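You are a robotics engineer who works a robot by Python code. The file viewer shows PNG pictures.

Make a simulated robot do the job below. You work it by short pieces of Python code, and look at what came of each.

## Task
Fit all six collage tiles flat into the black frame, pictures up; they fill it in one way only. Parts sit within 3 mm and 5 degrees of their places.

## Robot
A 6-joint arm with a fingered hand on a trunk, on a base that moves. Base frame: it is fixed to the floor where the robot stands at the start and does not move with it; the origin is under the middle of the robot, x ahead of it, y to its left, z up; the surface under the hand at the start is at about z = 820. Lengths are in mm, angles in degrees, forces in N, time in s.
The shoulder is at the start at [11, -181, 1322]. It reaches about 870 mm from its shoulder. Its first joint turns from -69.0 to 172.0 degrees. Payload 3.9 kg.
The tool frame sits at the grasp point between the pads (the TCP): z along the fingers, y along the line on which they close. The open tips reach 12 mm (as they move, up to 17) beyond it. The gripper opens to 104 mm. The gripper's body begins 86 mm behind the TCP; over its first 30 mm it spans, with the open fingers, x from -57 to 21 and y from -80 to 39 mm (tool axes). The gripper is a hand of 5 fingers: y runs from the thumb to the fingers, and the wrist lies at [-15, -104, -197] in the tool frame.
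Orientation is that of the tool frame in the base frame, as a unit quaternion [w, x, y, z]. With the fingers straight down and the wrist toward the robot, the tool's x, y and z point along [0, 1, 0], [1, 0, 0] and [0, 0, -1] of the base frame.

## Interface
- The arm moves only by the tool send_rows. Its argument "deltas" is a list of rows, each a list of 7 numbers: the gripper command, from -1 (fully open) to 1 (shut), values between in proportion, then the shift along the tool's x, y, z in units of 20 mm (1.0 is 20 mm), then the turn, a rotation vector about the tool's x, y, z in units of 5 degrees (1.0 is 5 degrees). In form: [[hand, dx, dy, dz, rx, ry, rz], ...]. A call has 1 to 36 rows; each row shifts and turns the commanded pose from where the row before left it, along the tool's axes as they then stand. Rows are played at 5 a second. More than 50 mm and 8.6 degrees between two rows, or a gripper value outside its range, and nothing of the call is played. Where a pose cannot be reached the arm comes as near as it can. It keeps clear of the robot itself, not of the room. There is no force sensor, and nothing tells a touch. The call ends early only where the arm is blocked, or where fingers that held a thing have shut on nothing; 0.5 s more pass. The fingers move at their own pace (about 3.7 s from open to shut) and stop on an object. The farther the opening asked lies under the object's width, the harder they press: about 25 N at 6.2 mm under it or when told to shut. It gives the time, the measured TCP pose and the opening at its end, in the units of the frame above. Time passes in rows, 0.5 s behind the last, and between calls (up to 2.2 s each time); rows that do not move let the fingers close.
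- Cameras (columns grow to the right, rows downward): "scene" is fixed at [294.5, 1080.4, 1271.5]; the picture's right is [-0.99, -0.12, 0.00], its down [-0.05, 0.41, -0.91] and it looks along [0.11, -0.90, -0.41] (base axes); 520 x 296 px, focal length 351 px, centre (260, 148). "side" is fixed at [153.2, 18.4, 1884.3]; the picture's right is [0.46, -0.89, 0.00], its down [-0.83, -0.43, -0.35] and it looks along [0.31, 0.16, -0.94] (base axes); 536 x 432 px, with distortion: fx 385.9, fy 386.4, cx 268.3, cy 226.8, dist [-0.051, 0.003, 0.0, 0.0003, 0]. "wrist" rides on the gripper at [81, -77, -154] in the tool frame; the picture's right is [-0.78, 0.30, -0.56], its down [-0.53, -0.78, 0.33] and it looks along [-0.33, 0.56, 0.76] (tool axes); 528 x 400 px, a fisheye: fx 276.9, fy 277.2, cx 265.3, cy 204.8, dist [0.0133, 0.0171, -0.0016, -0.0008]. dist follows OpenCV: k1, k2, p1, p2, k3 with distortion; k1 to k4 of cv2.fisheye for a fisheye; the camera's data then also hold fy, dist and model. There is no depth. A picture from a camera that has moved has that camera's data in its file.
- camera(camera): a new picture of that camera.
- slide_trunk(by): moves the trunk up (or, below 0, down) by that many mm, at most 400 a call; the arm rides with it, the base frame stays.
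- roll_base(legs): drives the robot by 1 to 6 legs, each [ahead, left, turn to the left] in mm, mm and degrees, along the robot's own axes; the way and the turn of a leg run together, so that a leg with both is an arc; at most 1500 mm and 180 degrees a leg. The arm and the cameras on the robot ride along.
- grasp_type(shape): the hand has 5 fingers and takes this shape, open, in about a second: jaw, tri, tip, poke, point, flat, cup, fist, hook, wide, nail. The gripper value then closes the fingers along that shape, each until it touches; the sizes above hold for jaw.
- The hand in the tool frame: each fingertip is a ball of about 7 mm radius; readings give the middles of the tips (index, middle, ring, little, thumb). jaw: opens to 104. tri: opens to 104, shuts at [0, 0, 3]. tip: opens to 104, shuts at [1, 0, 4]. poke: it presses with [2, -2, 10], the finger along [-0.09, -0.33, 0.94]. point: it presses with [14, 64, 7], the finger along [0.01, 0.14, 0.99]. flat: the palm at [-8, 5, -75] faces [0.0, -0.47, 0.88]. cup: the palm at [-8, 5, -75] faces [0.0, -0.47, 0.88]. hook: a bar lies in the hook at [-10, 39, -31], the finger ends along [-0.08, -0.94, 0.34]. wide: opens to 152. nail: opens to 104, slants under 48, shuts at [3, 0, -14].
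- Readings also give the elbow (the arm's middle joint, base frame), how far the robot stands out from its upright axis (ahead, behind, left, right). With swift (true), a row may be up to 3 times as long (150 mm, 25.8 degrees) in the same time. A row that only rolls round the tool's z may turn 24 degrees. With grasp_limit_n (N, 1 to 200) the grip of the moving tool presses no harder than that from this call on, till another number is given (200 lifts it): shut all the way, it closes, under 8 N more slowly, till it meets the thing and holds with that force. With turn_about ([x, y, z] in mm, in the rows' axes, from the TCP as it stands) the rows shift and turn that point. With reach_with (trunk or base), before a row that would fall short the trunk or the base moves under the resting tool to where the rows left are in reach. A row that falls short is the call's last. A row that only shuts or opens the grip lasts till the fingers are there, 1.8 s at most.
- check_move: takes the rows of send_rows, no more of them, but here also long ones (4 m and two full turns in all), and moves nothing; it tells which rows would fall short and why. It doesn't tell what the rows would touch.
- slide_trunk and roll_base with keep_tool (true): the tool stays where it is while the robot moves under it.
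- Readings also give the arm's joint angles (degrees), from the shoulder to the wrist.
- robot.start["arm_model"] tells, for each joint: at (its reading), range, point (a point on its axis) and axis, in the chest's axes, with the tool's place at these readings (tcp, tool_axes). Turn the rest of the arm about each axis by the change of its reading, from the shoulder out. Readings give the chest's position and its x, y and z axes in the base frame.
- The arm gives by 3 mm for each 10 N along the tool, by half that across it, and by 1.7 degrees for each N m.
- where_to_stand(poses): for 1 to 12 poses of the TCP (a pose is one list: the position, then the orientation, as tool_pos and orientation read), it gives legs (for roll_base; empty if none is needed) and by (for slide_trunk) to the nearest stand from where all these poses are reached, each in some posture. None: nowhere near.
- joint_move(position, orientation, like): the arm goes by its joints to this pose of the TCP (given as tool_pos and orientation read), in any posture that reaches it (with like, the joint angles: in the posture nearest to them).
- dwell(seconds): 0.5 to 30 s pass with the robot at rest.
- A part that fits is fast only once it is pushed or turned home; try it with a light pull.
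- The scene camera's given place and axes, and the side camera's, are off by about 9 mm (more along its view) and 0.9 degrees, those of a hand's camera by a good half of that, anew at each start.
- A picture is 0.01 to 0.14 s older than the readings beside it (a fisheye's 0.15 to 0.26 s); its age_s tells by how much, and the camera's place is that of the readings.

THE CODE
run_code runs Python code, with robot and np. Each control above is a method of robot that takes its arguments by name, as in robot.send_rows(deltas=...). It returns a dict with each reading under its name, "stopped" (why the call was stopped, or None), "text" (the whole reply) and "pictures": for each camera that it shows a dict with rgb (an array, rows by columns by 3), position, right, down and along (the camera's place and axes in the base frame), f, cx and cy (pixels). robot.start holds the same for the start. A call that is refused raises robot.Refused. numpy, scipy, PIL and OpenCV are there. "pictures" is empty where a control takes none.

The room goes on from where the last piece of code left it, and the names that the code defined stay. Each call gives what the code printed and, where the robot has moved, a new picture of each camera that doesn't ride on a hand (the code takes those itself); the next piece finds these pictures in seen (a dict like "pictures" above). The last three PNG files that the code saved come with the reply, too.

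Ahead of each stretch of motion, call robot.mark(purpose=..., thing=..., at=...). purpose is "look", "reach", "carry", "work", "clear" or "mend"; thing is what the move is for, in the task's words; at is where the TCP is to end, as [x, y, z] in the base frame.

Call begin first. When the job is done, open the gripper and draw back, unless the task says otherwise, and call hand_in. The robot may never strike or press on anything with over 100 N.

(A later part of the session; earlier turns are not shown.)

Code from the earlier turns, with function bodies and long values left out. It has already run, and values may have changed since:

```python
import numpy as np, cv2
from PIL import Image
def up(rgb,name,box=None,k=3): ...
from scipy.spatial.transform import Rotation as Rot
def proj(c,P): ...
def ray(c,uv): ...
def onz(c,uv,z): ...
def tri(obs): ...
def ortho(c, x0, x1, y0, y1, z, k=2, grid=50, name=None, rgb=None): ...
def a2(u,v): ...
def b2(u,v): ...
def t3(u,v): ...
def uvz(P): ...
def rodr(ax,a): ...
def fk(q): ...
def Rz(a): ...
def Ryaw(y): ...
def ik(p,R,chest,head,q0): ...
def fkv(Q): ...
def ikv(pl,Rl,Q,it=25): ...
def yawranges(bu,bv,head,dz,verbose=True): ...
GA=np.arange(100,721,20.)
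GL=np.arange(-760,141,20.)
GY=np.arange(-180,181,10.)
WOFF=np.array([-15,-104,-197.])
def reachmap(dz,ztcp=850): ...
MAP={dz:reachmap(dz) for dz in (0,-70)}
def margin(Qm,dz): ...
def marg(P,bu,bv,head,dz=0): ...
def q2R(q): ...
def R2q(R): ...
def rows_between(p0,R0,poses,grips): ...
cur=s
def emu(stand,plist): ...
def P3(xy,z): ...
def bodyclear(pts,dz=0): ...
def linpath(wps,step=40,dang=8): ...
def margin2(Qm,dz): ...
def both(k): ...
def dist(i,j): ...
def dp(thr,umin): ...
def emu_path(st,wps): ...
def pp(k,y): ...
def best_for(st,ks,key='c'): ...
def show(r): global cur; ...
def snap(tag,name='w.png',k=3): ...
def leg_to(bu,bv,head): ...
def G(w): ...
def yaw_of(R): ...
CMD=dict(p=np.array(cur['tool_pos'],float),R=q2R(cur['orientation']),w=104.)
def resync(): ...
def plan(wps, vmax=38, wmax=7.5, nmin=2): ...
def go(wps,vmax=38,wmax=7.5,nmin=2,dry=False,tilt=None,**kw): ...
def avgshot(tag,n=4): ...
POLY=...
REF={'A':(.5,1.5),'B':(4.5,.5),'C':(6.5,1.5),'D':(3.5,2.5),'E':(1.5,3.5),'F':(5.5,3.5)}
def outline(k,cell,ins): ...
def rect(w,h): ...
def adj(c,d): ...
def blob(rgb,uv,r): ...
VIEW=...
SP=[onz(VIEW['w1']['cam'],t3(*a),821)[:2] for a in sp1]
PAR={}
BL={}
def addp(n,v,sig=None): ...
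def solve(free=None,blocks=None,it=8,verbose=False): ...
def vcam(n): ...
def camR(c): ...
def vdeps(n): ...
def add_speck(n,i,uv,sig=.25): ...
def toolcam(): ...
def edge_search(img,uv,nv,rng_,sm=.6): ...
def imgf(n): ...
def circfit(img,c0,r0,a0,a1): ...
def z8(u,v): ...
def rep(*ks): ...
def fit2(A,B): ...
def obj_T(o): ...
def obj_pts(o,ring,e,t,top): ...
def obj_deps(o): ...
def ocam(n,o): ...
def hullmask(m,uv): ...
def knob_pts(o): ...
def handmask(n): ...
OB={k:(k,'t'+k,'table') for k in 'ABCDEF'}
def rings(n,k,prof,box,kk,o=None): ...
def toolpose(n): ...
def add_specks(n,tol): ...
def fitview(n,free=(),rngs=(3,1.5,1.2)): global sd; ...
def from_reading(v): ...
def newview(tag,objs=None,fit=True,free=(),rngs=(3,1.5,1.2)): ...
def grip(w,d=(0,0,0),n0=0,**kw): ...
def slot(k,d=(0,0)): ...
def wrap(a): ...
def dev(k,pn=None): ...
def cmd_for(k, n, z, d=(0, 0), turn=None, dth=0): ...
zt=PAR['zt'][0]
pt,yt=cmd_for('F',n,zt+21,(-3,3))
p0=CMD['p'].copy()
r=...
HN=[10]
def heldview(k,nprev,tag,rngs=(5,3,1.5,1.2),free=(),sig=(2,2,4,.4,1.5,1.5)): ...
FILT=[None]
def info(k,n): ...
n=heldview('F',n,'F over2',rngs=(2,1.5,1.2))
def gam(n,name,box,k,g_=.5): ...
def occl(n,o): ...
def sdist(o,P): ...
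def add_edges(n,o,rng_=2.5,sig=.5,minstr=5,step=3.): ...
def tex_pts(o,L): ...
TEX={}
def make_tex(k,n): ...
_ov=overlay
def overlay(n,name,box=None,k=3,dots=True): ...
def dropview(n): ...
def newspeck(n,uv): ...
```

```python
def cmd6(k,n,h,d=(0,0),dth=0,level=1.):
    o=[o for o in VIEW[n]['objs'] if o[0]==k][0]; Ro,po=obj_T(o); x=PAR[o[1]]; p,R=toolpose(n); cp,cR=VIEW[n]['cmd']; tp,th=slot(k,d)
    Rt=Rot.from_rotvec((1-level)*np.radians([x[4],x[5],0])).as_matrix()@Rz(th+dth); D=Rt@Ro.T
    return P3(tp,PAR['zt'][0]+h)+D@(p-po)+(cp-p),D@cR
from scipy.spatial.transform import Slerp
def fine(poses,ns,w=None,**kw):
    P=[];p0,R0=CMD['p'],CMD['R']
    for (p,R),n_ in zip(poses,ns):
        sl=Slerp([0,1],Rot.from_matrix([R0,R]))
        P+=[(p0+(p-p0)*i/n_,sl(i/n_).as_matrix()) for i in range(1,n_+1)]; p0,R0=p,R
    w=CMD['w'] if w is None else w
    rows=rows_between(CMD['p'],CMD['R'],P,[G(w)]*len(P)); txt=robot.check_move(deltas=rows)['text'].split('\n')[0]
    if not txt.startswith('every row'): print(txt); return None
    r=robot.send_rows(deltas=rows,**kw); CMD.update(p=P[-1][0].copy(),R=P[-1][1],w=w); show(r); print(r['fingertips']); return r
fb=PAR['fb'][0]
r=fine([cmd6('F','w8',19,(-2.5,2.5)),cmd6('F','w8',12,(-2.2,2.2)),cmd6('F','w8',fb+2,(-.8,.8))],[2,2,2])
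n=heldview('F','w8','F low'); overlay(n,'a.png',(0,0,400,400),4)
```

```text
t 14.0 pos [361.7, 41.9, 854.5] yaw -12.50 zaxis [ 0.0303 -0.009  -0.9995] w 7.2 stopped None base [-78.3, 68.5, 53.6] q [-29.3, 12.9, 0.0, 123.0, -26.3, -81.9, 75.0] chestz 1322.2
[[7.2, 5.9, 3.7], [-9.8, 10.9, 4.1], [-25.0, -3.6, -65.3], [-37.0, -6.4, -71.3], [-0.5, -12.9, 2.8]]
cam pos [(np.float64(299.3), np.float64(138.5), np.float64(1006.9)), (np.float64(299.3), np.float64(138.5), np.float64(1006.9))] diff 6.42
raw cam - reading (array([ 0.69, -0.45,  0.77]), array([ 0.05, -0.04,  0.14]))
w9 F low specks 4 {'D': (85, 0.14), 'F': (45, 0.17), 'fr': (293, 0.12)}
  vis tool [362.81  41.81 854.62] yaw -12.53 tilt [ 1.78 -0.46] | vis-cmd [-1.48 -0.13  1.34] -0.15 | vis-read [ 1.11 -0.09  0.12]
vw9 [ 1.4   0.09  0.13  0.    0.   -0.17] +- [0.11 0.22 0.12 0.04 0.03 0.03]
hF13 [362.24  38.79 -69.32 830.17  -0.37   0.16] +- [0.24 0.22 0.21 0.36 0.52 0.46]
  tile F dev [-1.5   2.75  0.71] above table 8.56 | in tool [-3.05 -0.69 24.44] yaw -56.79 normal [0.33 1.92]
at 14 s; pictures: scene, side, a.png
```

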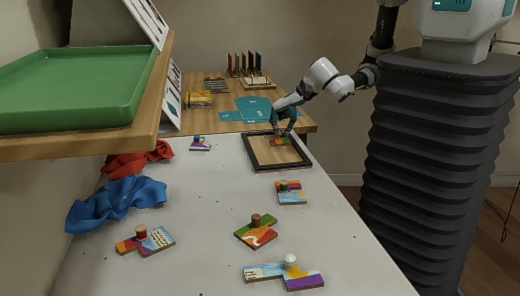

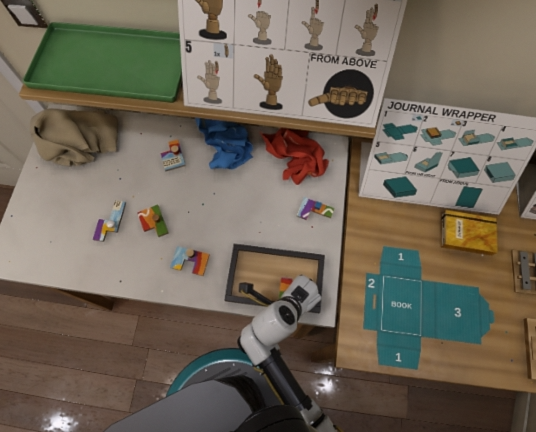

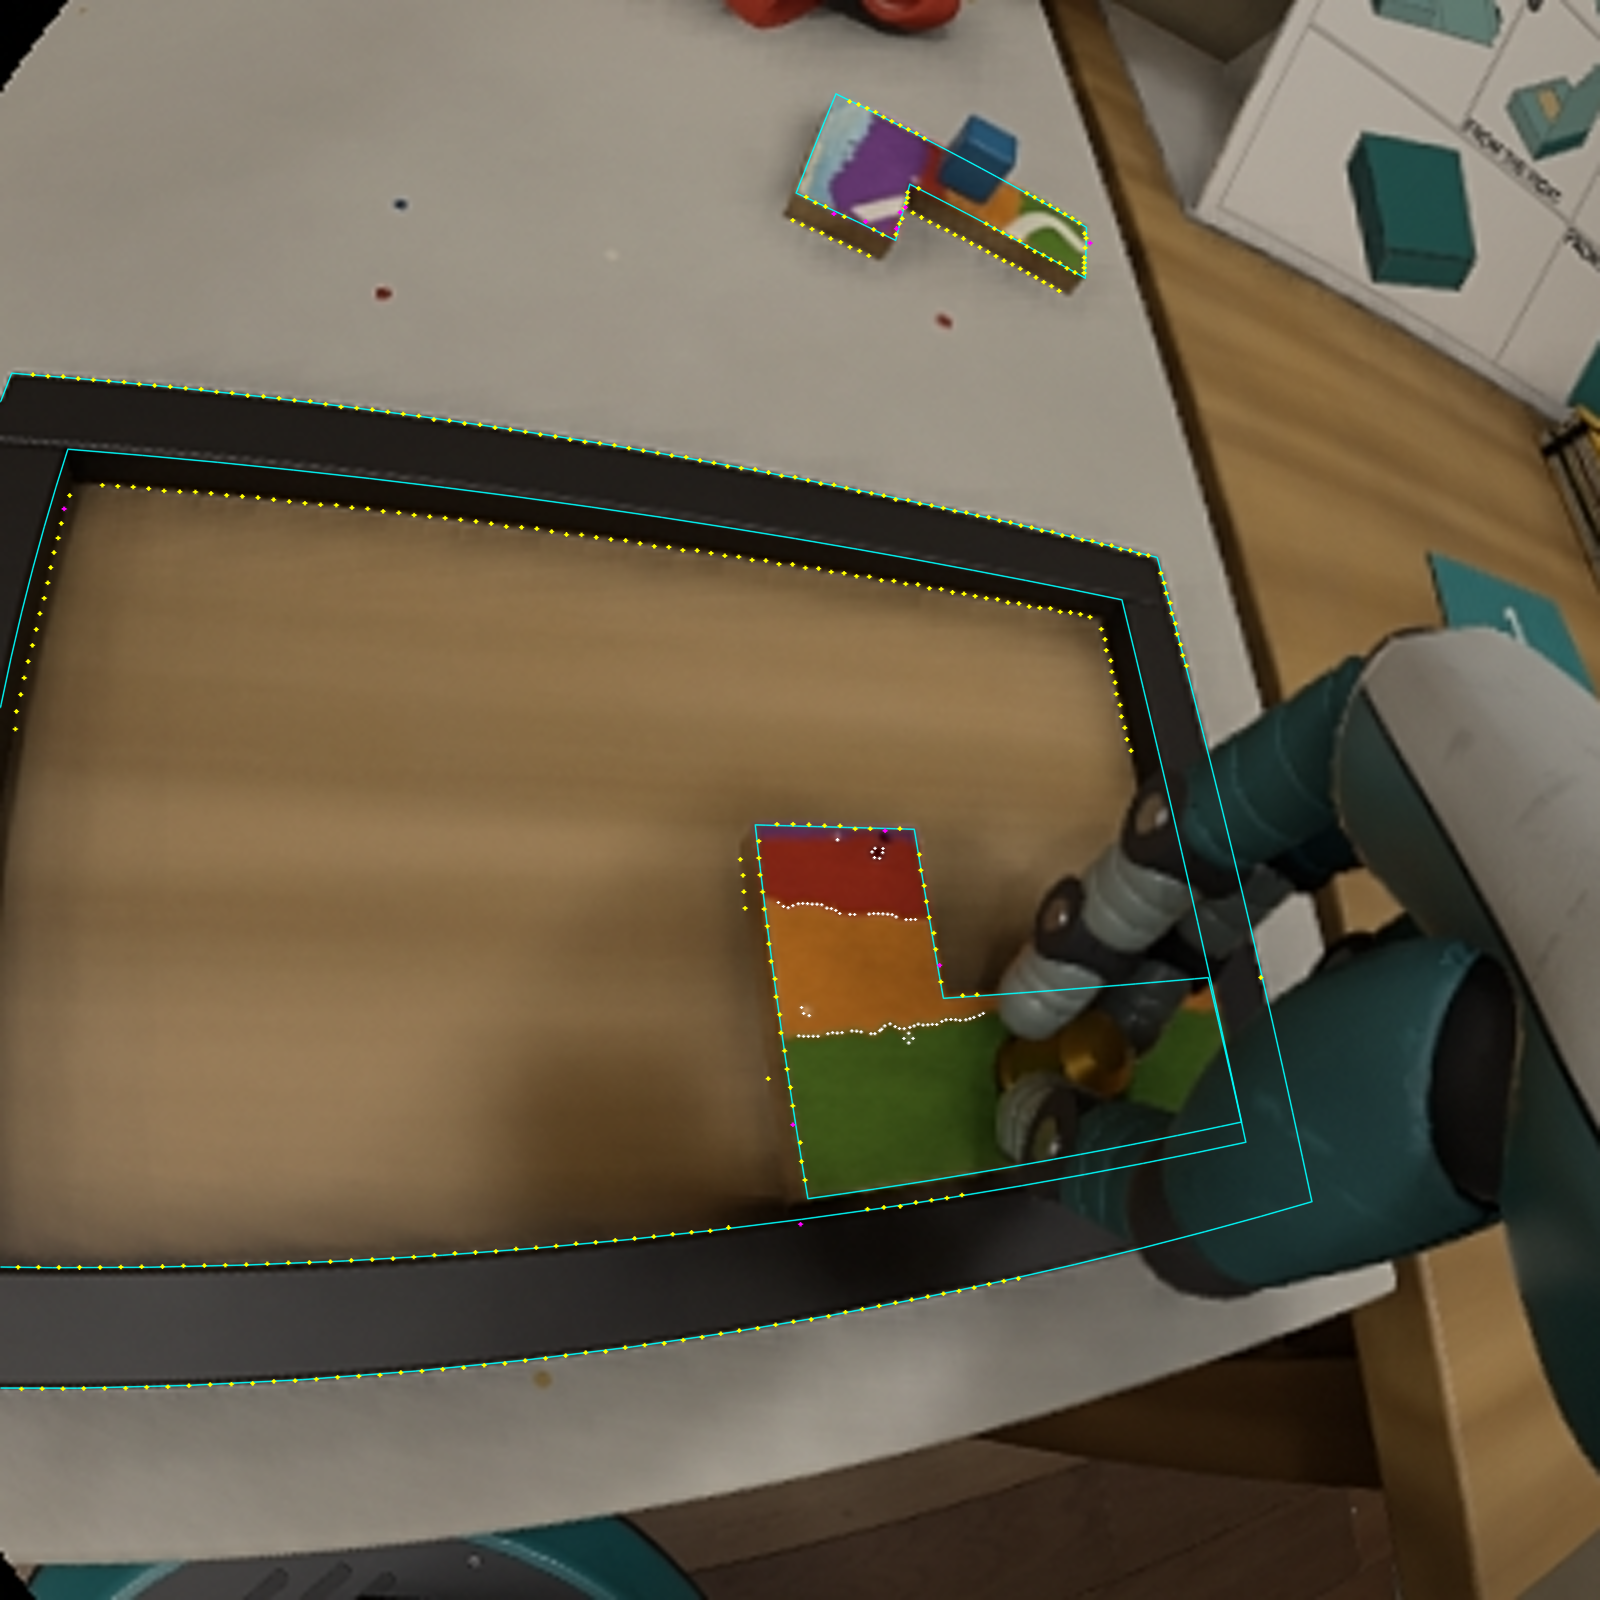

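```python
n0=n; n=heldview('F',n,'F low2',rngs=(2,1.2)); dropview(n0)
r=fine([cmd6('F',n,fb+1,(.5,-.6)),cmd6('F',n,fb-.2,(.5,-.6))],[2,1])
n=heldview('F',n,'F down'); overlay(n,'a.png',(150,170,350,340),7)
```

```text
cam pos [(np.float64(299.3), np.float64(138.5), np.float64(1006.9)), (np.float64(299.3), np.float64(138.5), np.float64(1006.9))] diff 5.62
raw cam - reading (array([ 0.69, -0.45,  0.77]), array([ 0.05, -0.04,  0.14]))
w10 F low2 specks 4 {'D': (86, 0.13), 'F': (45, 0.16), 'fr': (283, 0.13)}
  vis tool [362.88  41.66 854.67] yaw -12.48 tilt [ 1.75 -0.42] | vis-cmd [-1.41 -0.28  1.39] -0.09 | vis-read [ 1.18 -0.24  0.17]
vw10 [ 1.45 -0.24  0.29  0.05  0.03 -0.11] +- [0.11 0.25 0.13 0.05 0.03 0.03]
hF14 [362.34  38.61 -69.29 830.13  -0.38   0.12] +- [0.25 0.23 0.21 0.36 0.52 0.46]
  tile F dev [-1.3   2.79  0.75] above table 8.52 | in tool [-3.08 -0.64 24.54] yaw -56.81 normal [0.37 1.84]
t 14.9 pos [359.1, 38.1, 853.3] yaw -13.08 zaxis [ 0.0406 -0.0061 -0.9992] w 6.8 stopped None base [-78.3, 68.5, 53.6] q [-30.1, 12.3, 0.0, 123.0, -27.4, -81.1, 75.8] chestz 1322.2
[[9.5, 6.7, 3.2], [-9.0, 10.7, 4.1], [-25.0, -3.6, -65.3], [-37.0, -6.4, -71.3], [-0.5, -12.9, 2.8]]
cam pos [(np.float64(295.9), np.float64(135.5), np.float64(1004.0)), (np.float64(295.9), np.float64(135.5), np.float64(1004.0))] diff 2.9
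raw cam - reading (array([ 0.34, -0.09, -0.46]), array([-0.04, -0.02,  0.08]))
w11 F down specks 4 {'D': (86, 0.11), 'F': (50, 0.19), 'fr': (281, 0.11)}
  vis tool [360.06  38.38 852.99] yaw -13.08 tilt [ 2.31 -0.35] | vis-cmd [-1.64 -0.55  1.82] 0.06 | vis-read [ 0.96  0.28 -0.31]
vw11 [ 1.2   0.25 -0.2   0.05  0.03 -0.09] +- [0.11 0.23 0.12 0.04 0.03 0.03]
hF15 [359.59  35.58 -70.05 828.76  -0.3   -0.63] +- [0.25 0.21 0.22 0.36 0.5  0.48]
  tile F dev [ 0.61 -0.83 -0.01] above table 7.15 | in tool [-2.91 -0.81 24.2 ] yaw -56.96 normal [0.34 1.65]
at 15 s; pictures: scene, side, a.png
```

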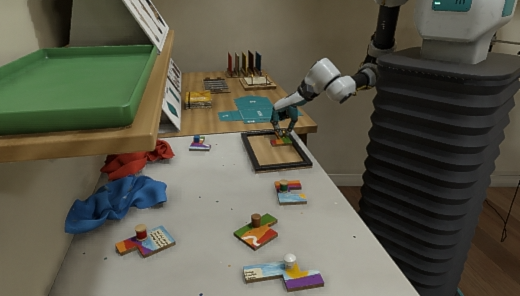

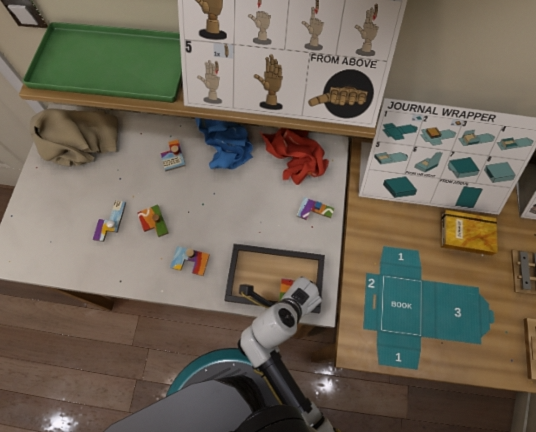

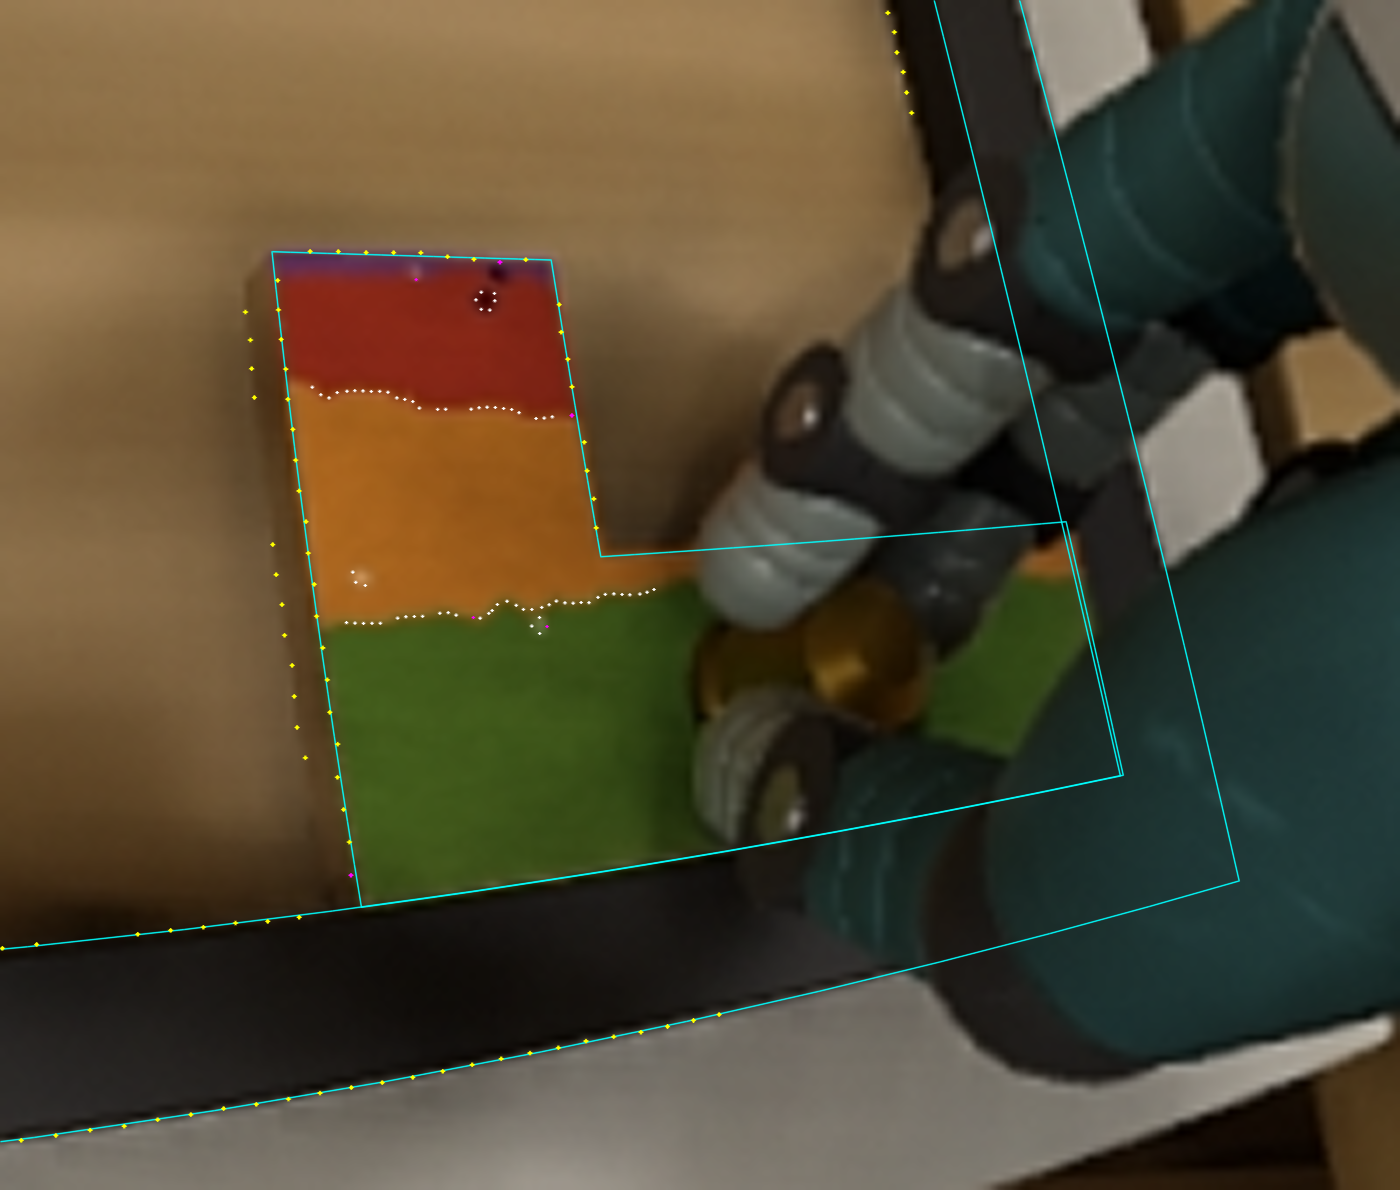

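```python
robot.mark(purpose='clear',thing='green L collage tile',at=[float(a) for a in (CMD['p']+[0,0,35]).round()])
r=grip(30)
def settle(k):
    addp('p'+k,PAR[OB[k][1]][:3],5); OB[k]=(k,'p'+k,'frame')
settle('F'); n=newview('F released',free=['pF']); print(dev('F'))
overlay(n,'a.png',(150,170,350,340),6)
def cube(n,a,h,ang,box,kk):
    o=[o for o in VIEW[n]['objs'] if o[0]=='D'][0]; R,p=obj_T(o); c=vcam(n); u=proj(c,R@[0,0,18]+p).round().astype(int); box=(max(u[0]-box,0),max(u[1]-box,0),u[0]+box,u[1]+box)
    im=cv2.resize(VIEW[n]['cam']['rgb'][box[1]:box[3],box[0]:box[2]],(600,600),interpolation=cv2.INTER_CUBIC); kk=600/(box[2]-box[0]); im=(255*(im/255.)**.7).astype(np.uint8); im0=im.copy()
    for z in (0,h):
        u=proj(c,np.c_[rect(a,a)[0],np.full(4,PAR['th'][0]+z)]@Rz(ang).T@R.T+p); cv2.polylines(im,[np.round(((u-box[:2]+.5)*kk-.5)*16).astype(np.int32)],True,(255,255,0),1,cv2.LINE_AA,4)
    return np.hstack([im0,im])
Image.fromarray(np.vstack([cube(n,17,21,0,20,0),cube('w1',17,21,0,20,0)])).save('b.png')
```

```text
t 16.3 pos [359.1, 37.7, 853.1] yaw -13.07 zaxis [ 0.0374 -0.0086 -0.9993] w 30.8 stopped None base [-78.3, 68.5, 53.6] q [-30.2, 12.4, 0.0, 123.0, -27.3, -81.1, 75.9] chestz 1322.2
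[[9.1, 22.7, 3.9], [-8.2, 21.8, 4.0], [-25.1, -6.3, -57.1], [-36.3, -8.5, -61.8], [0.0, -22.6, 3.0]]
cam pos [(np.float64(295.9), np.float64(135.1), np.float64(1003.9)), (np.float64(295.9), np.float64(135.1), np.float64(1003.9))] diff 2.68
raw cam - reading (array([ 0.3 , -0.12, -0.36]), array([ 0.08, -0.18,  0.09]))
w12 F released specks 4 {'D': (85, 0.1), 'F': (67, 0.15), 'fr': (279, 0.1)}
  vis tool [359.77  38.15 852.25] yaw -13.04 tilt [ 2.21 -0.4 ] | vis-cmd [-1.93 -0.78  1.08] 0.10 | vis-read [ 0.67  0.45 -0.85]
vw12 [ 1.07  0.48 -0.7   0.01  0.11 -0.06] +- [0.11 0.23 0.12 0.04 0.03 0.03]
pF [358.98  36.29 -70.  ] +- [0.11 0.12 0.1 ]
[-0.27 -1.16  0.04]
at 16 s; pictures: scene, side, a.png, b.png
```

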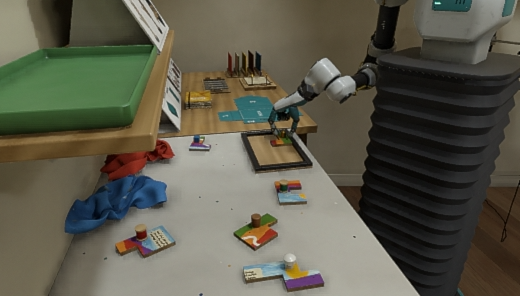

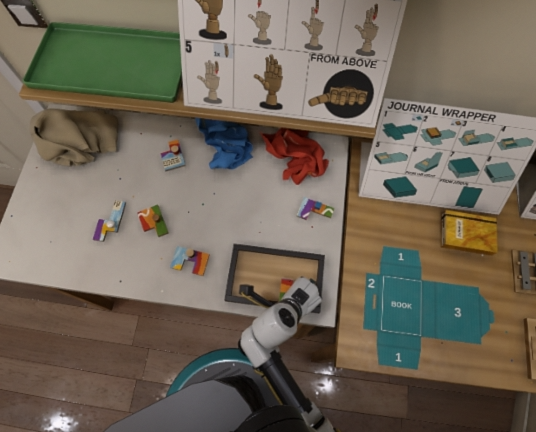

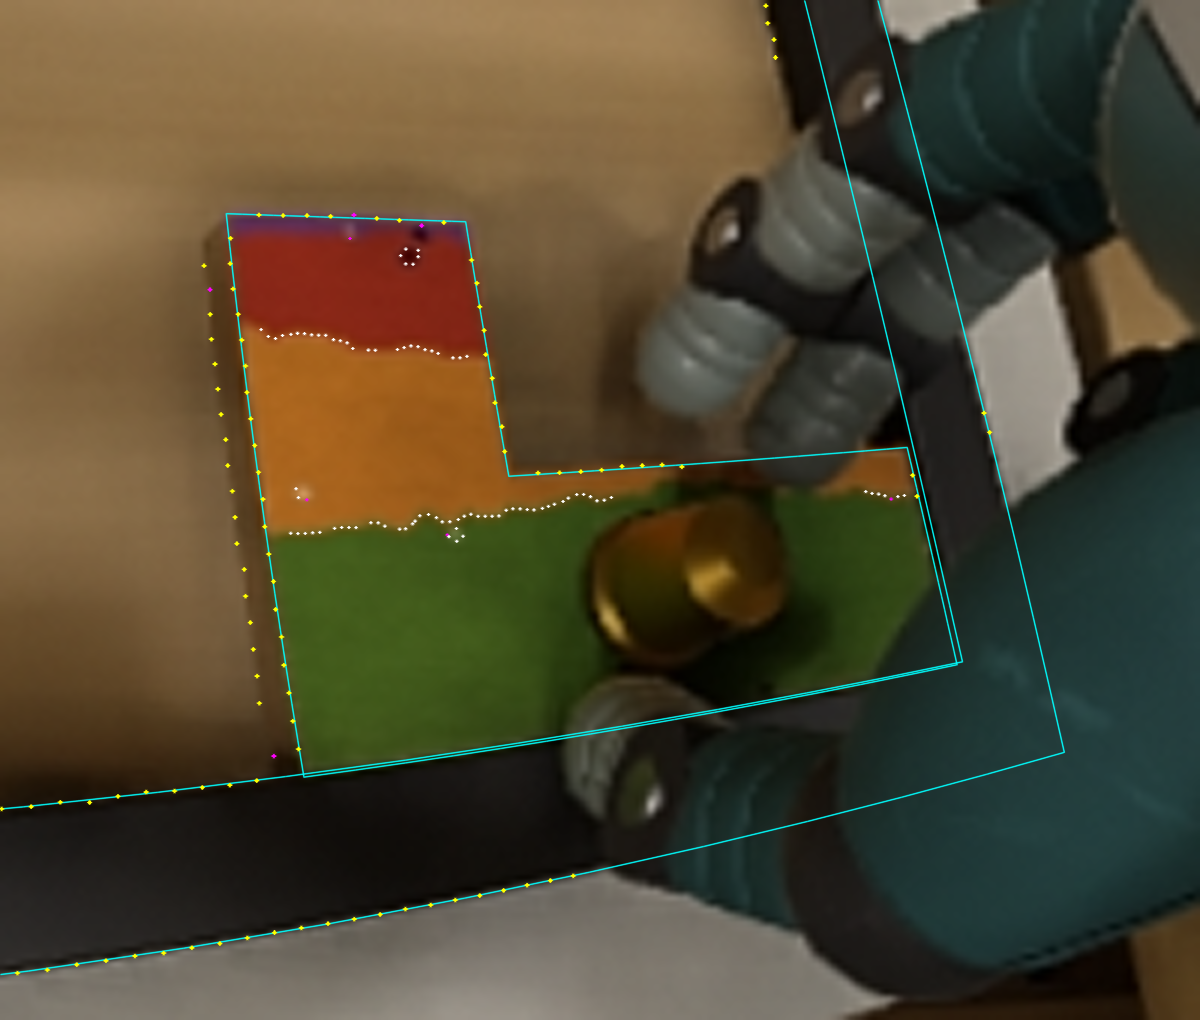

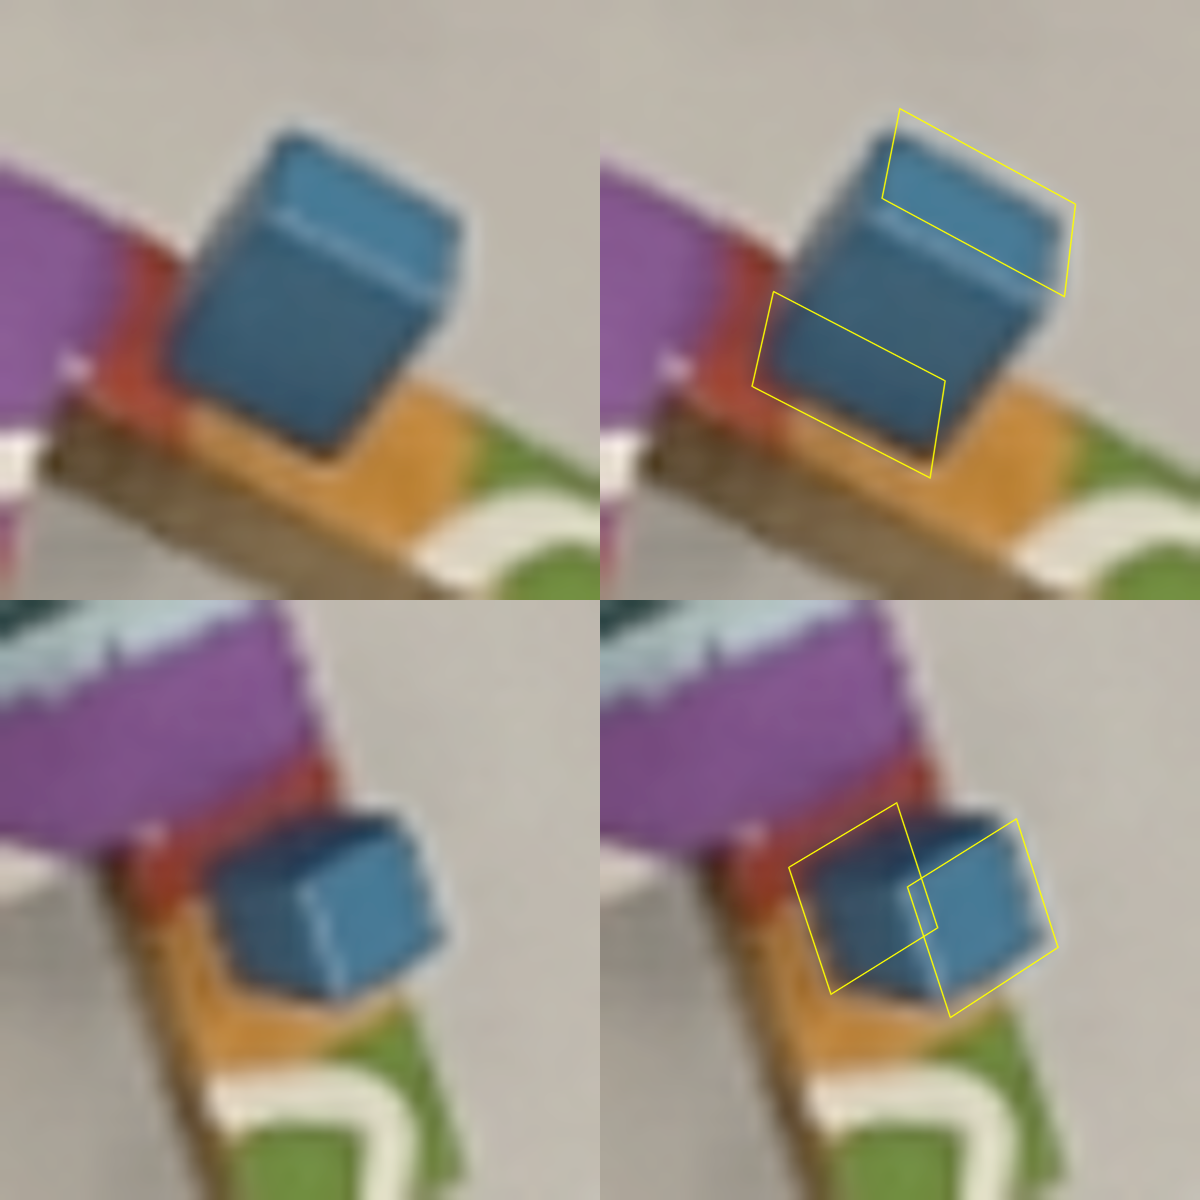

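```python
sd=solve(it=3); rep('he','zt','th','ins','fin','frim','fh','fb','fr','tD'); print(dev('F'))
def armpts(p,yaw,q0=None):
    ch=np.array(cur['chest position']); Rc=np.array(cur['chest axes']).T; Q=np.array([cur['joint angles'] if q0 is None else q0],float)
    Q,e,pts=ikv(((np.array(p)-ch)@Rc)[None],(Rc.T@Ryaw(yaw))[None],Q,30); return Q[0],e[0],pts[0]@Rc.T+ch
def trace(wps,**kw):
    q=None
    for x in plan(wps,**kw):
        q,e,P=armpts(x[:3],x[3],q); print(x.round(),q.round(),'%.1f'%e,'elbow',uvz(P[3]).round(),'wrist',uvz(P[5]).round(),'fore',uvz(P[4]+(fkv(q[None])[3][0,4]@np.array(cur['chest axes']))*218).round())
def grasp_target(k,yaw,h=11.5,loc=(-.5,.3)): return P3(PAR['t'+k],PAR['zt'][0]+PAR['th'][0]+h+3.7)-Ryaw(yaw)@[loc[0],loc[1],0]
yD=PAR['tD'][2]+90; tg=grasp_target('D',yD,10.5,(-.2,0)); p0=CMD['p'].copy()
wps=[(p0+[0,0,24],-13,30),(p0+(tg-p0)*[.2,.2,0]+[0,0,50],8,32),(tg+[0,0,45],yD,40)]
trace(wps); go(wps,dry=True)
```

```text
he [-0.31 -3.55  2.17  0.35 -0.38  0.27] +- [0.42 0.39 0.56 0.07 0.06 0.08]
zt [821.26] +- [0.52]
th [8.88] +- [0.07]
ins [0.34] +- [0.03]
fin [225.08 129.24] +- [0.31 0.18]
frim [16.04] +- [0.04]
fh [15.73] +- [0.21]
fb [6.57] +- [0.23]
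fr [382.97 112.88 -70.1 ] +- [0.48 0.47 0.09]
tD [626.85  98.66   5.23] +- [0.6  0.65 0.15]
[-0.09 -1.2   0.04]
[362.  39. 866. -13.  30.] [-29.  17.   0. 125. -21. -86.  77.] 0.0 elbow [   1. -208. 1033.] wrist [ 258.  -40. 1064.] fore [ 234.    6. 1028.]
[371.  41. 889.  -9.  30.] [-30.  22.   0. 129. -16. -87.  76.] 0.0 elbow [  20. -232. 1044.] wrist [ 264.  -48. 1086.] fore [ 238.   -2. 1051.]
[390.  45. 897.  -2.  31.] [-32.  32.   0. 130.  -9. -84.  77.] 0.0 elbow [  52. -272. 1071.] wrist [ 280.  -63. 1094.] fore [ 247.  -23. 1059.]
[409.  50. 901.   6.  32.] [-35.  43.   0. 129.  -2. -77.  80.] 0.0 elbow [  88. -308. 1110.] wrist [ 297.  -79. 1098.] fore [ 258.  -46. 1060.]
[427.  54. 901.  13.  32.] [-39.  55.   0. 127.   3. -67.  84.] 0.0 elbow [ 127. -335. 1158.] wrist [ 316.  -95. 1098.] fore [ 272.  -72. 1058.]
[446.  58. 901.  21.  33.] [-48.  73.   0. 123.   3. -54.  96.] 0.6 elbow [ 189. -347. 1237.] wrist [ 336. -110. 1098.] fore [ 290. -108. 1055.]
[464.  62. 901.  28.  34.] [-45.  72.   0. 119.   7. -47.  85.] 6.8 elbow [ 188. -345. 1229.] wrist [ 357. -120. 1095.] fore [ 312. -114. 1052.]
[483.  66. 901.  36.  35.] [-44.  73.   0. 115.  13. -39.  76.] 12.5 elbow [ 198. -342. 1234.] wrist [ 381. -133. 1093.] fore [ 335. -124. 1051.]
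[501.  70. 900.  43.  35.] [-45.  79.   0. 110.  15. -29.  74.] 5.6 elbow [ 219. -337. 1259.] wrist [ 408. -151. 1094.] fore [ 363. -146. 1051.]
[519.  74. 900.  50.  36.] [-45.  83.   0. 105.  22. -20.  64.] 0.6 elbow [ 232. -332. 1272.] wrist [ 433. -169. 1097.] fore [ 386. -161. 1055.]
[537.  79. 899.  58.  37.] [-52.  92.   0.  97.  10.  -4.  79.] 5.9 elbow [ 263. -313. 1307.] wrist [ 458. -183. 1101.] fore [ 418. -198. 1056.]
[555.  83. 898.  65.  37.] [-59. 112.   0.  97. 111.   8.  -9.] 0.0 elbow [ 328. -239. 1363.] wrist [ 490. -192. 1095.] fore [ 455. -140. 1090.]
[573.  87. 896.  73.  38.] [-66. 112.   0.  88.  64.  17.  32.] 7.0 elbow [ 332. -237. 1347.] wrist [ 522. -200. 1097.] fore [ 468. -188. 1066.]
[591.  91. 894.  80.  39.] [-66. 116.   0.  78.  51.  29.  43.] 80.3 elbow [ 341. -220. 1354.] wrist [ 569. -196. 1138.] fore [ 522. -201. 1096.]
[609.  95. 892.  88.  39.] [-66. 119.   0.  68.  46.  40.  47.] 142.3 elbow [ 348. -206. 1360.] wrist [ 606. -199. 1180.] fore [ 567. -212. 1132.]
[621.  97. 890.  93.  40.] [-66. 120.   0.  61.  44.  47.  47.] 182.0 elbow [ 351. -199. 1363.] wrist [ 626. -202. 1209.] fore [ 592. -219. 1159.]
[627.  99. 889.  95.  40.] [-66. 121.   0.  58.  43.  51.  47.] 201.7 elbow [ 352. -196. 1364.] wrist [ 634. -205. 1225.] fore [ 603. -224. 1173.]
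17 rows; would fall short: row 6, 7, 8, 9, 10, 11, 12, 13, 14, 15, 16, 17 (row 6: the arm can't take that pose from this posture; short by 6.0 mm and 2.0 degrees; another posture of the arm reaches the last pose; with reach_with the robot looks for a place from which the rows are in reach)
[[361.7  38.9 866.3 -13.1  30. ]
 [370.8  41.  888.5  -9.3  30.3]
 [389.9  45.3 897.   -1.8  31.1]
 [408.9  49.6 900.9   5.7  31.8]
 [427.5  53.7 901.2  13.1  32.5]
 [445.9  57.9 901.1  20.6  33.2]
 [464.4  62.1 901.   28.1  33.9]
 [482.7  66.2 900.8  35.5  34.6]
 [501.   70.3 900.4  43.   35.3]
 [519.3  74.4 899.8  50.5  35.9]
 [537.4  78.5 899.   57.9  36.6]
 [555.5  82.6 897.8  65.4  37.3]
 [573.4  86.6 896.3  72.8  38. ]
 [591.3  90.7 894.4  80.3  38.7]
 [609.   94.7 892.1  87.8  39.3]
 [620.8  97.3 890.3  92.7  39.8]
 [626.6  98.6 889.3  95.2  40. ]]
at 16 s; pictures: scene, side
```

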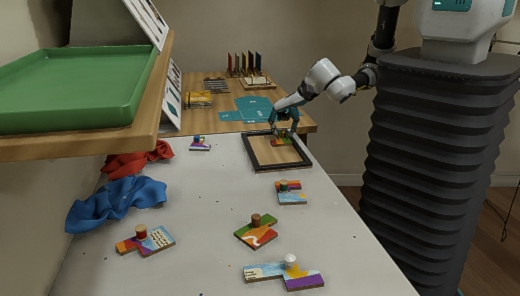

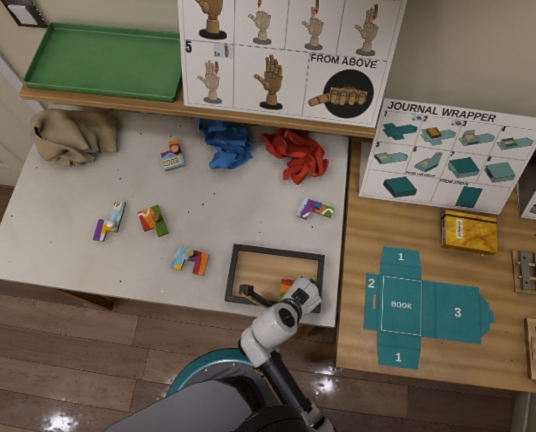

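```python
def seedq(p,yaw):
    bx,by,bh=cur['robot x, y, heading']; W=(np.array(p)+Ryaw(yaw)@WOFF-[bx,by,0])@Rz(bh); Qm=MAP[-20]; I=np.argwhere(~np.isnan(Qm[...,0]))
    d=((GA[I[:,0]]-W[0])/20)**2+((GL[I[:,1]]-W[1])/20)**2+((GY[I[:,2]]-wrap(yaw-bh))/10)**2; return Qm[tuple(I[d.argmin()])]
def solveq(p,yaw): return armpts(p,yaw,seedq(p,yaw))
def arc(p0,y0,p1,y1,fr,zs,ws):
    q0=solveq(p0,y0)[0];q1=solveq(p1,y1)[0]; ch=np.array(cur['chest position']); Rc=np.array(cur['chest axes']).T; out=[]
    for f,z,w_ in zip(fr,zs,ws):
        W=fkv((q0+(q1-q0)*f)[None])[2][0,5]@Rc.T+ch; y=y0+(y1-y0)*f; out.append((P3(W-Ryaw(y)@WOFF,z),y,w_))
    return out
for z in (0,45):
    q,e,P=solveq(tg+[0,0,z],yD); print(q.round(),e,uvz(P[5]))
wps=[(p0+[0,0,24],-13,30)]+arc(p0+[0,0,40],-13,tg+[0,0,40],yD,[.1,.3,.5,.75],[892,896,895,890],[30,33,36,40])+[(tg+[0,0,40],yD,40)]
trace(wps); go(wps,dry=True)
sp_,_=slot('D'); 
for z in (850,870,885): print(solveq(P3(sp_,z),20)[:2])
```

```text
[ 41.  43.   0.  28.  69. -75. -88.] 1.8250096788964282e-07 [ 612.8 -220.1 1041.5]
[ 30.  48.   0.  50.  76. -78. -74.] 2.2034975423672635e-13 [ 612.8 -220.1 1086.5]
[362.  39. 866. -13.  30.] [-29.  17.   0. 125. -21. -86.  77.] 0.0 elbow [   1. -208. 1033.] wrist [ 258.  -40. 1064.] fore [ 234.    6. 1028.]
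[375.  50. 886.  -9.  30.] [-27.  20.   0. 127. -18. -88.  74.] 0.0 elbow [  23. -216. 1034.] wrist [ 272.  -40. 1083.] fore [ 247.    7. 1049.]
[403.  74. 892.  -2.  30.] [-23.  25.   0. 125. -12. -85.  68.] 0.0 elbow [  57. -221. 1035.] wrist [ 302.  -40. 1089.] fore [ 275.    7. 1056.]
[430.  96. 894.   5.  31.] [-19.  28.   0. 121.  -6. -81.  63.] 0.0 elbow [  87. -224. 1039.] wrist [ 333.  -42. 1092.] fore [ 304.    5. 1060.]
[457. 116. 896.  13.  32.] [-15.  32.   0. 117.   0. -77.  56.] 0.0 elbow [ 115. -225. 1044.] wrist [ 364.  -46. 1093.] fore [ 335.    2. 1064.]
[483. 131. 896.  20.  33.] [-12.  35.   0. 113.   7. -72.  49.] 0.0 elbow [ 139. -226. 1051.] wrist [ 395.  -53. 1093.] fore [ 365.   -5. 1067.]
[507. 146. 896.  28.  34.] [ -8.  37.   0. 108.  14. -67.  40.] 0.0 elbow [ 161. -223. 1057.] wrist [ 426.  -62. 1093.] fore [ 396.  -11. 1070.]
[531. 157. 895.  35.  35.] [ -4.  39.   0. 103.  21. -64.  30.] 0.0 elbow [ 181. -218. 1063.] wrist [ 456.  -72. 1093.] fore [ 427.  -19. 1076.]
[551. 160. 895.  43.  36.] [ -1.  41.   0.  98.  30. -60.  19.] 0.0 elbow [ 199. -220. 1073.] wrist [ 483.  -88. 1092.] fore [ 454.  -33. 1081.]
[570. 159. 894.  50.  38.] [  3.  43.   0.  93.  40. -58.   6.] 0.0 elbow [ 216. -220. 1084.] wrist [ 508. -106. 1091.] fore [ 482.  -49. 1088.]
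[587. 157. 892.  58.  39.] [  7.  45.   0.  87.  49. -58.  -7.] 0.0 elbow [ 232. -216. 1093.] wrist [ 533. -124. 1089.] fore [ 510.  -65. 1095.]
[601. 154. 891.  65.  40.] [ 11.  45.   0.  80.  57. -59. -22.] 0.0 elbow [ 248. -208. 1101.] wrist [ 556. -140. 1088.] fore [ 538.  -81. 1102.]
[610. 149. 889.  73.  40.] [ 16.  46.   0.  74.  64. -62. -35.] 0.0 elbow [ 263. -200. 1109.] wrist [ 575. -155. 1086.] fore [ 562.  -97. 1108.]
[618. 137. 888.  80.  40.] [ 20.  46.   0.  66.  70. -67. -48.] 0.0 elbow [ 277. -194. 1119.] wrist [ 590. -174. 1085.] fore [ 584. -119. 1113.]
[624. 119. 886.  88.  40.] [ 25.  47.   0.  58.  74. -72. -62.] 0.0 elbow [ 291. -187. 1131.] wrist [ 603. -197. 1083.] fore [ 604. -144. 1116.]
[626. 106. 885.  93.  40.] [ 28.  47.   0.  52.  75. -76. -70.] 0.0 elbow [ 300. -182. 1140.] wrist [ 610. -213. 1082.] fore [ 615. -161. 1117.]
[627.  99. 884.  95.  40.] [ 30.  47.   0.  49.  75. -78. -75.] 0.0 elbow [ 306. -179. 1144.] wrist [ 613. -220. 1082.] fore [ 621. -169. 1117.]
17 rows; every row is in reach
[[361.7  38.9 866.3 -13.1  30. ]
 [374.8  50.5 885.8  -9.4  30. ]
 [402.8  74.1 892.1  -2.   30. ]
 [430.3  95.7 894.3   5.5  30.6]
 [457.2 115.6 895.6  13.   31.9]
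 [482.8 131.4 896.   20.4  33.1]
 [507.4 145.5 895.8  27.9  34.2]
 [530.6 156.7 895.4  35.4  35.2]
 [550.8 159.8 894.8  42.9  36.3]
 [569.8 159.  893.8  50.4  37.7]
 [587.1 157.  892.2  57.8  39. ]
 [600.7 154.2 890.6  65.3  39.9]
 [609.9 149.2 889.1  72.8  40. ]
 [617.8 137.1 887.6  80.3  40. ]
 [623.7 119.4 886.   87.8  40. ]
 [626.1 105.8 884.9  92.7  40. ]
 [626.6  98.6 884.3  95.2  40. ]]
(array([-25.96500573,  16.51192689,   0.        , 121.6998811 , -11.17596479, -67.66131078,  46.64538716]), np.float64(1.2988370406885618e-13))
(array([-25.96173685,  18.14198401,   0.        , 125.30365579,  -9.89938694, -71.37147143,  46.88469793]), np.float64(1.163077579111305e-13))
(array([-25.84441347,  19.51669474,   0.        , 127.91385714,  -8.87689545, -74.18489665,  47.2353495 ]), np.float64(1.8005941280879144e-13))
at 16 s; pictures: scene, side
```

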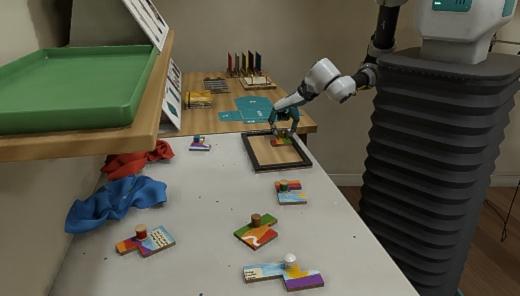

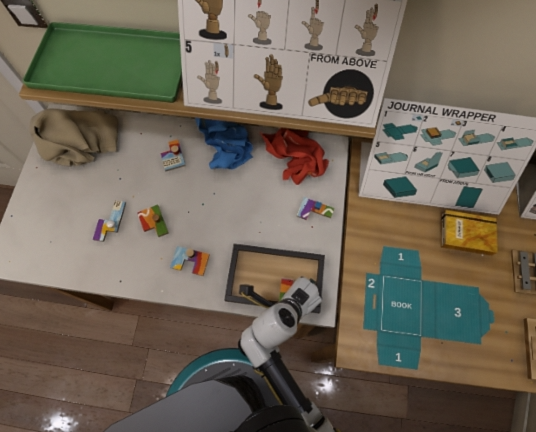

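```python
cs=vcam('S0');cc=vcam('C0')
for nm,a,b in [('shelfL',(60,283),(463,398)),('shelfLb',(68,296),(465,448)),('shelfR',(1127,388),(521,90)),('poster',(553,315),(478,157)),('journal',(1077,586),(538,390))]:
    P,e=tri([(cs,t3(*a)),(cc,t3(*b))]); print(nm,uvz(P),e)
wps=[(p0+[0,0,24],-13,30)]+arc(p0+[0,0,40],-13,tg+[0,0,40],yD,[.1,.3,.5,.75],[888,890,886,879],[30,33,36,40])+[(tg+[0,0,26],yD,40)]
robot.mark(purpose='reach',thing='purple L collage tile',at=[float(a) for a in tg.round()])
r=go(wps,wmax=8)
n=newview('D hover'); overlay(n,'a.png',None,3)
```

```text
shelfL [ 665.9  617.6 1160.6] [array([-0.07,  0.65]), array([-1.55, -0.74])]
shelfLb [ 666.4  620.6 1145.2] [array([-0.05,  0.34]), array([-0.82, -0.37])]
shelfR [ 668.4 -196.9 1164.3] [array([-0.57,  2.63]), array([-1.68, -1.16])]
poster [ 680.6  226.8 1166.3] [array([ 0.02, -0.24]), array([0.26, 0.16])]
journal [ 679.3 -235.2  829. ] [array([-0.03,  0.09]), array([-0.07, -0.03])]
t 20.9 pos [624.9, 98.0, 871.6] yaw 95.16 zaxis [ 0.002   0.0001 -1.    ] w 39.1 stopped None base [-78.3, 68.5, 53.6] q [26.1, 47.9, 0.0, 52.9, 76.8, -76.0, -72.8] chestz 1322.0
17 rows; cmd [626.65  98.65 870.34] err [-1.75 -0.65  1.26]
cam pos [(np.float64(550.3), np.float64(12.5), np.float64(1025.9)), (np.float64(550.3), np.float64(12.5), np.float64(1025.9))] diff 2.45
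raw cam - reading (array([-0.54, -0.7 ,  0.3 ]), array([ 0.05, -0.06,  0.14]))
w13 D hover specks 8 {'A': (116, 0.11), 'D': (79, 0.13), 'F': (4, 0.91), 'fr': (140, 0.16)}
  vis tool [625.23  98.25 870.92] yaw 95.12 tilt [0.1  0.09] | vis-cmd [-1.42 -0.4   0.57] -0.11 | vis-read [ 0.33  0.25 -0.68]
vw13 [ 0.25  0.39 -0.64  0.03  0.07 -0.18] +- [0.17 0.1  0.12 0.02 0.04 0.02]
at 21 s; pictures: scene, side, a.png
```

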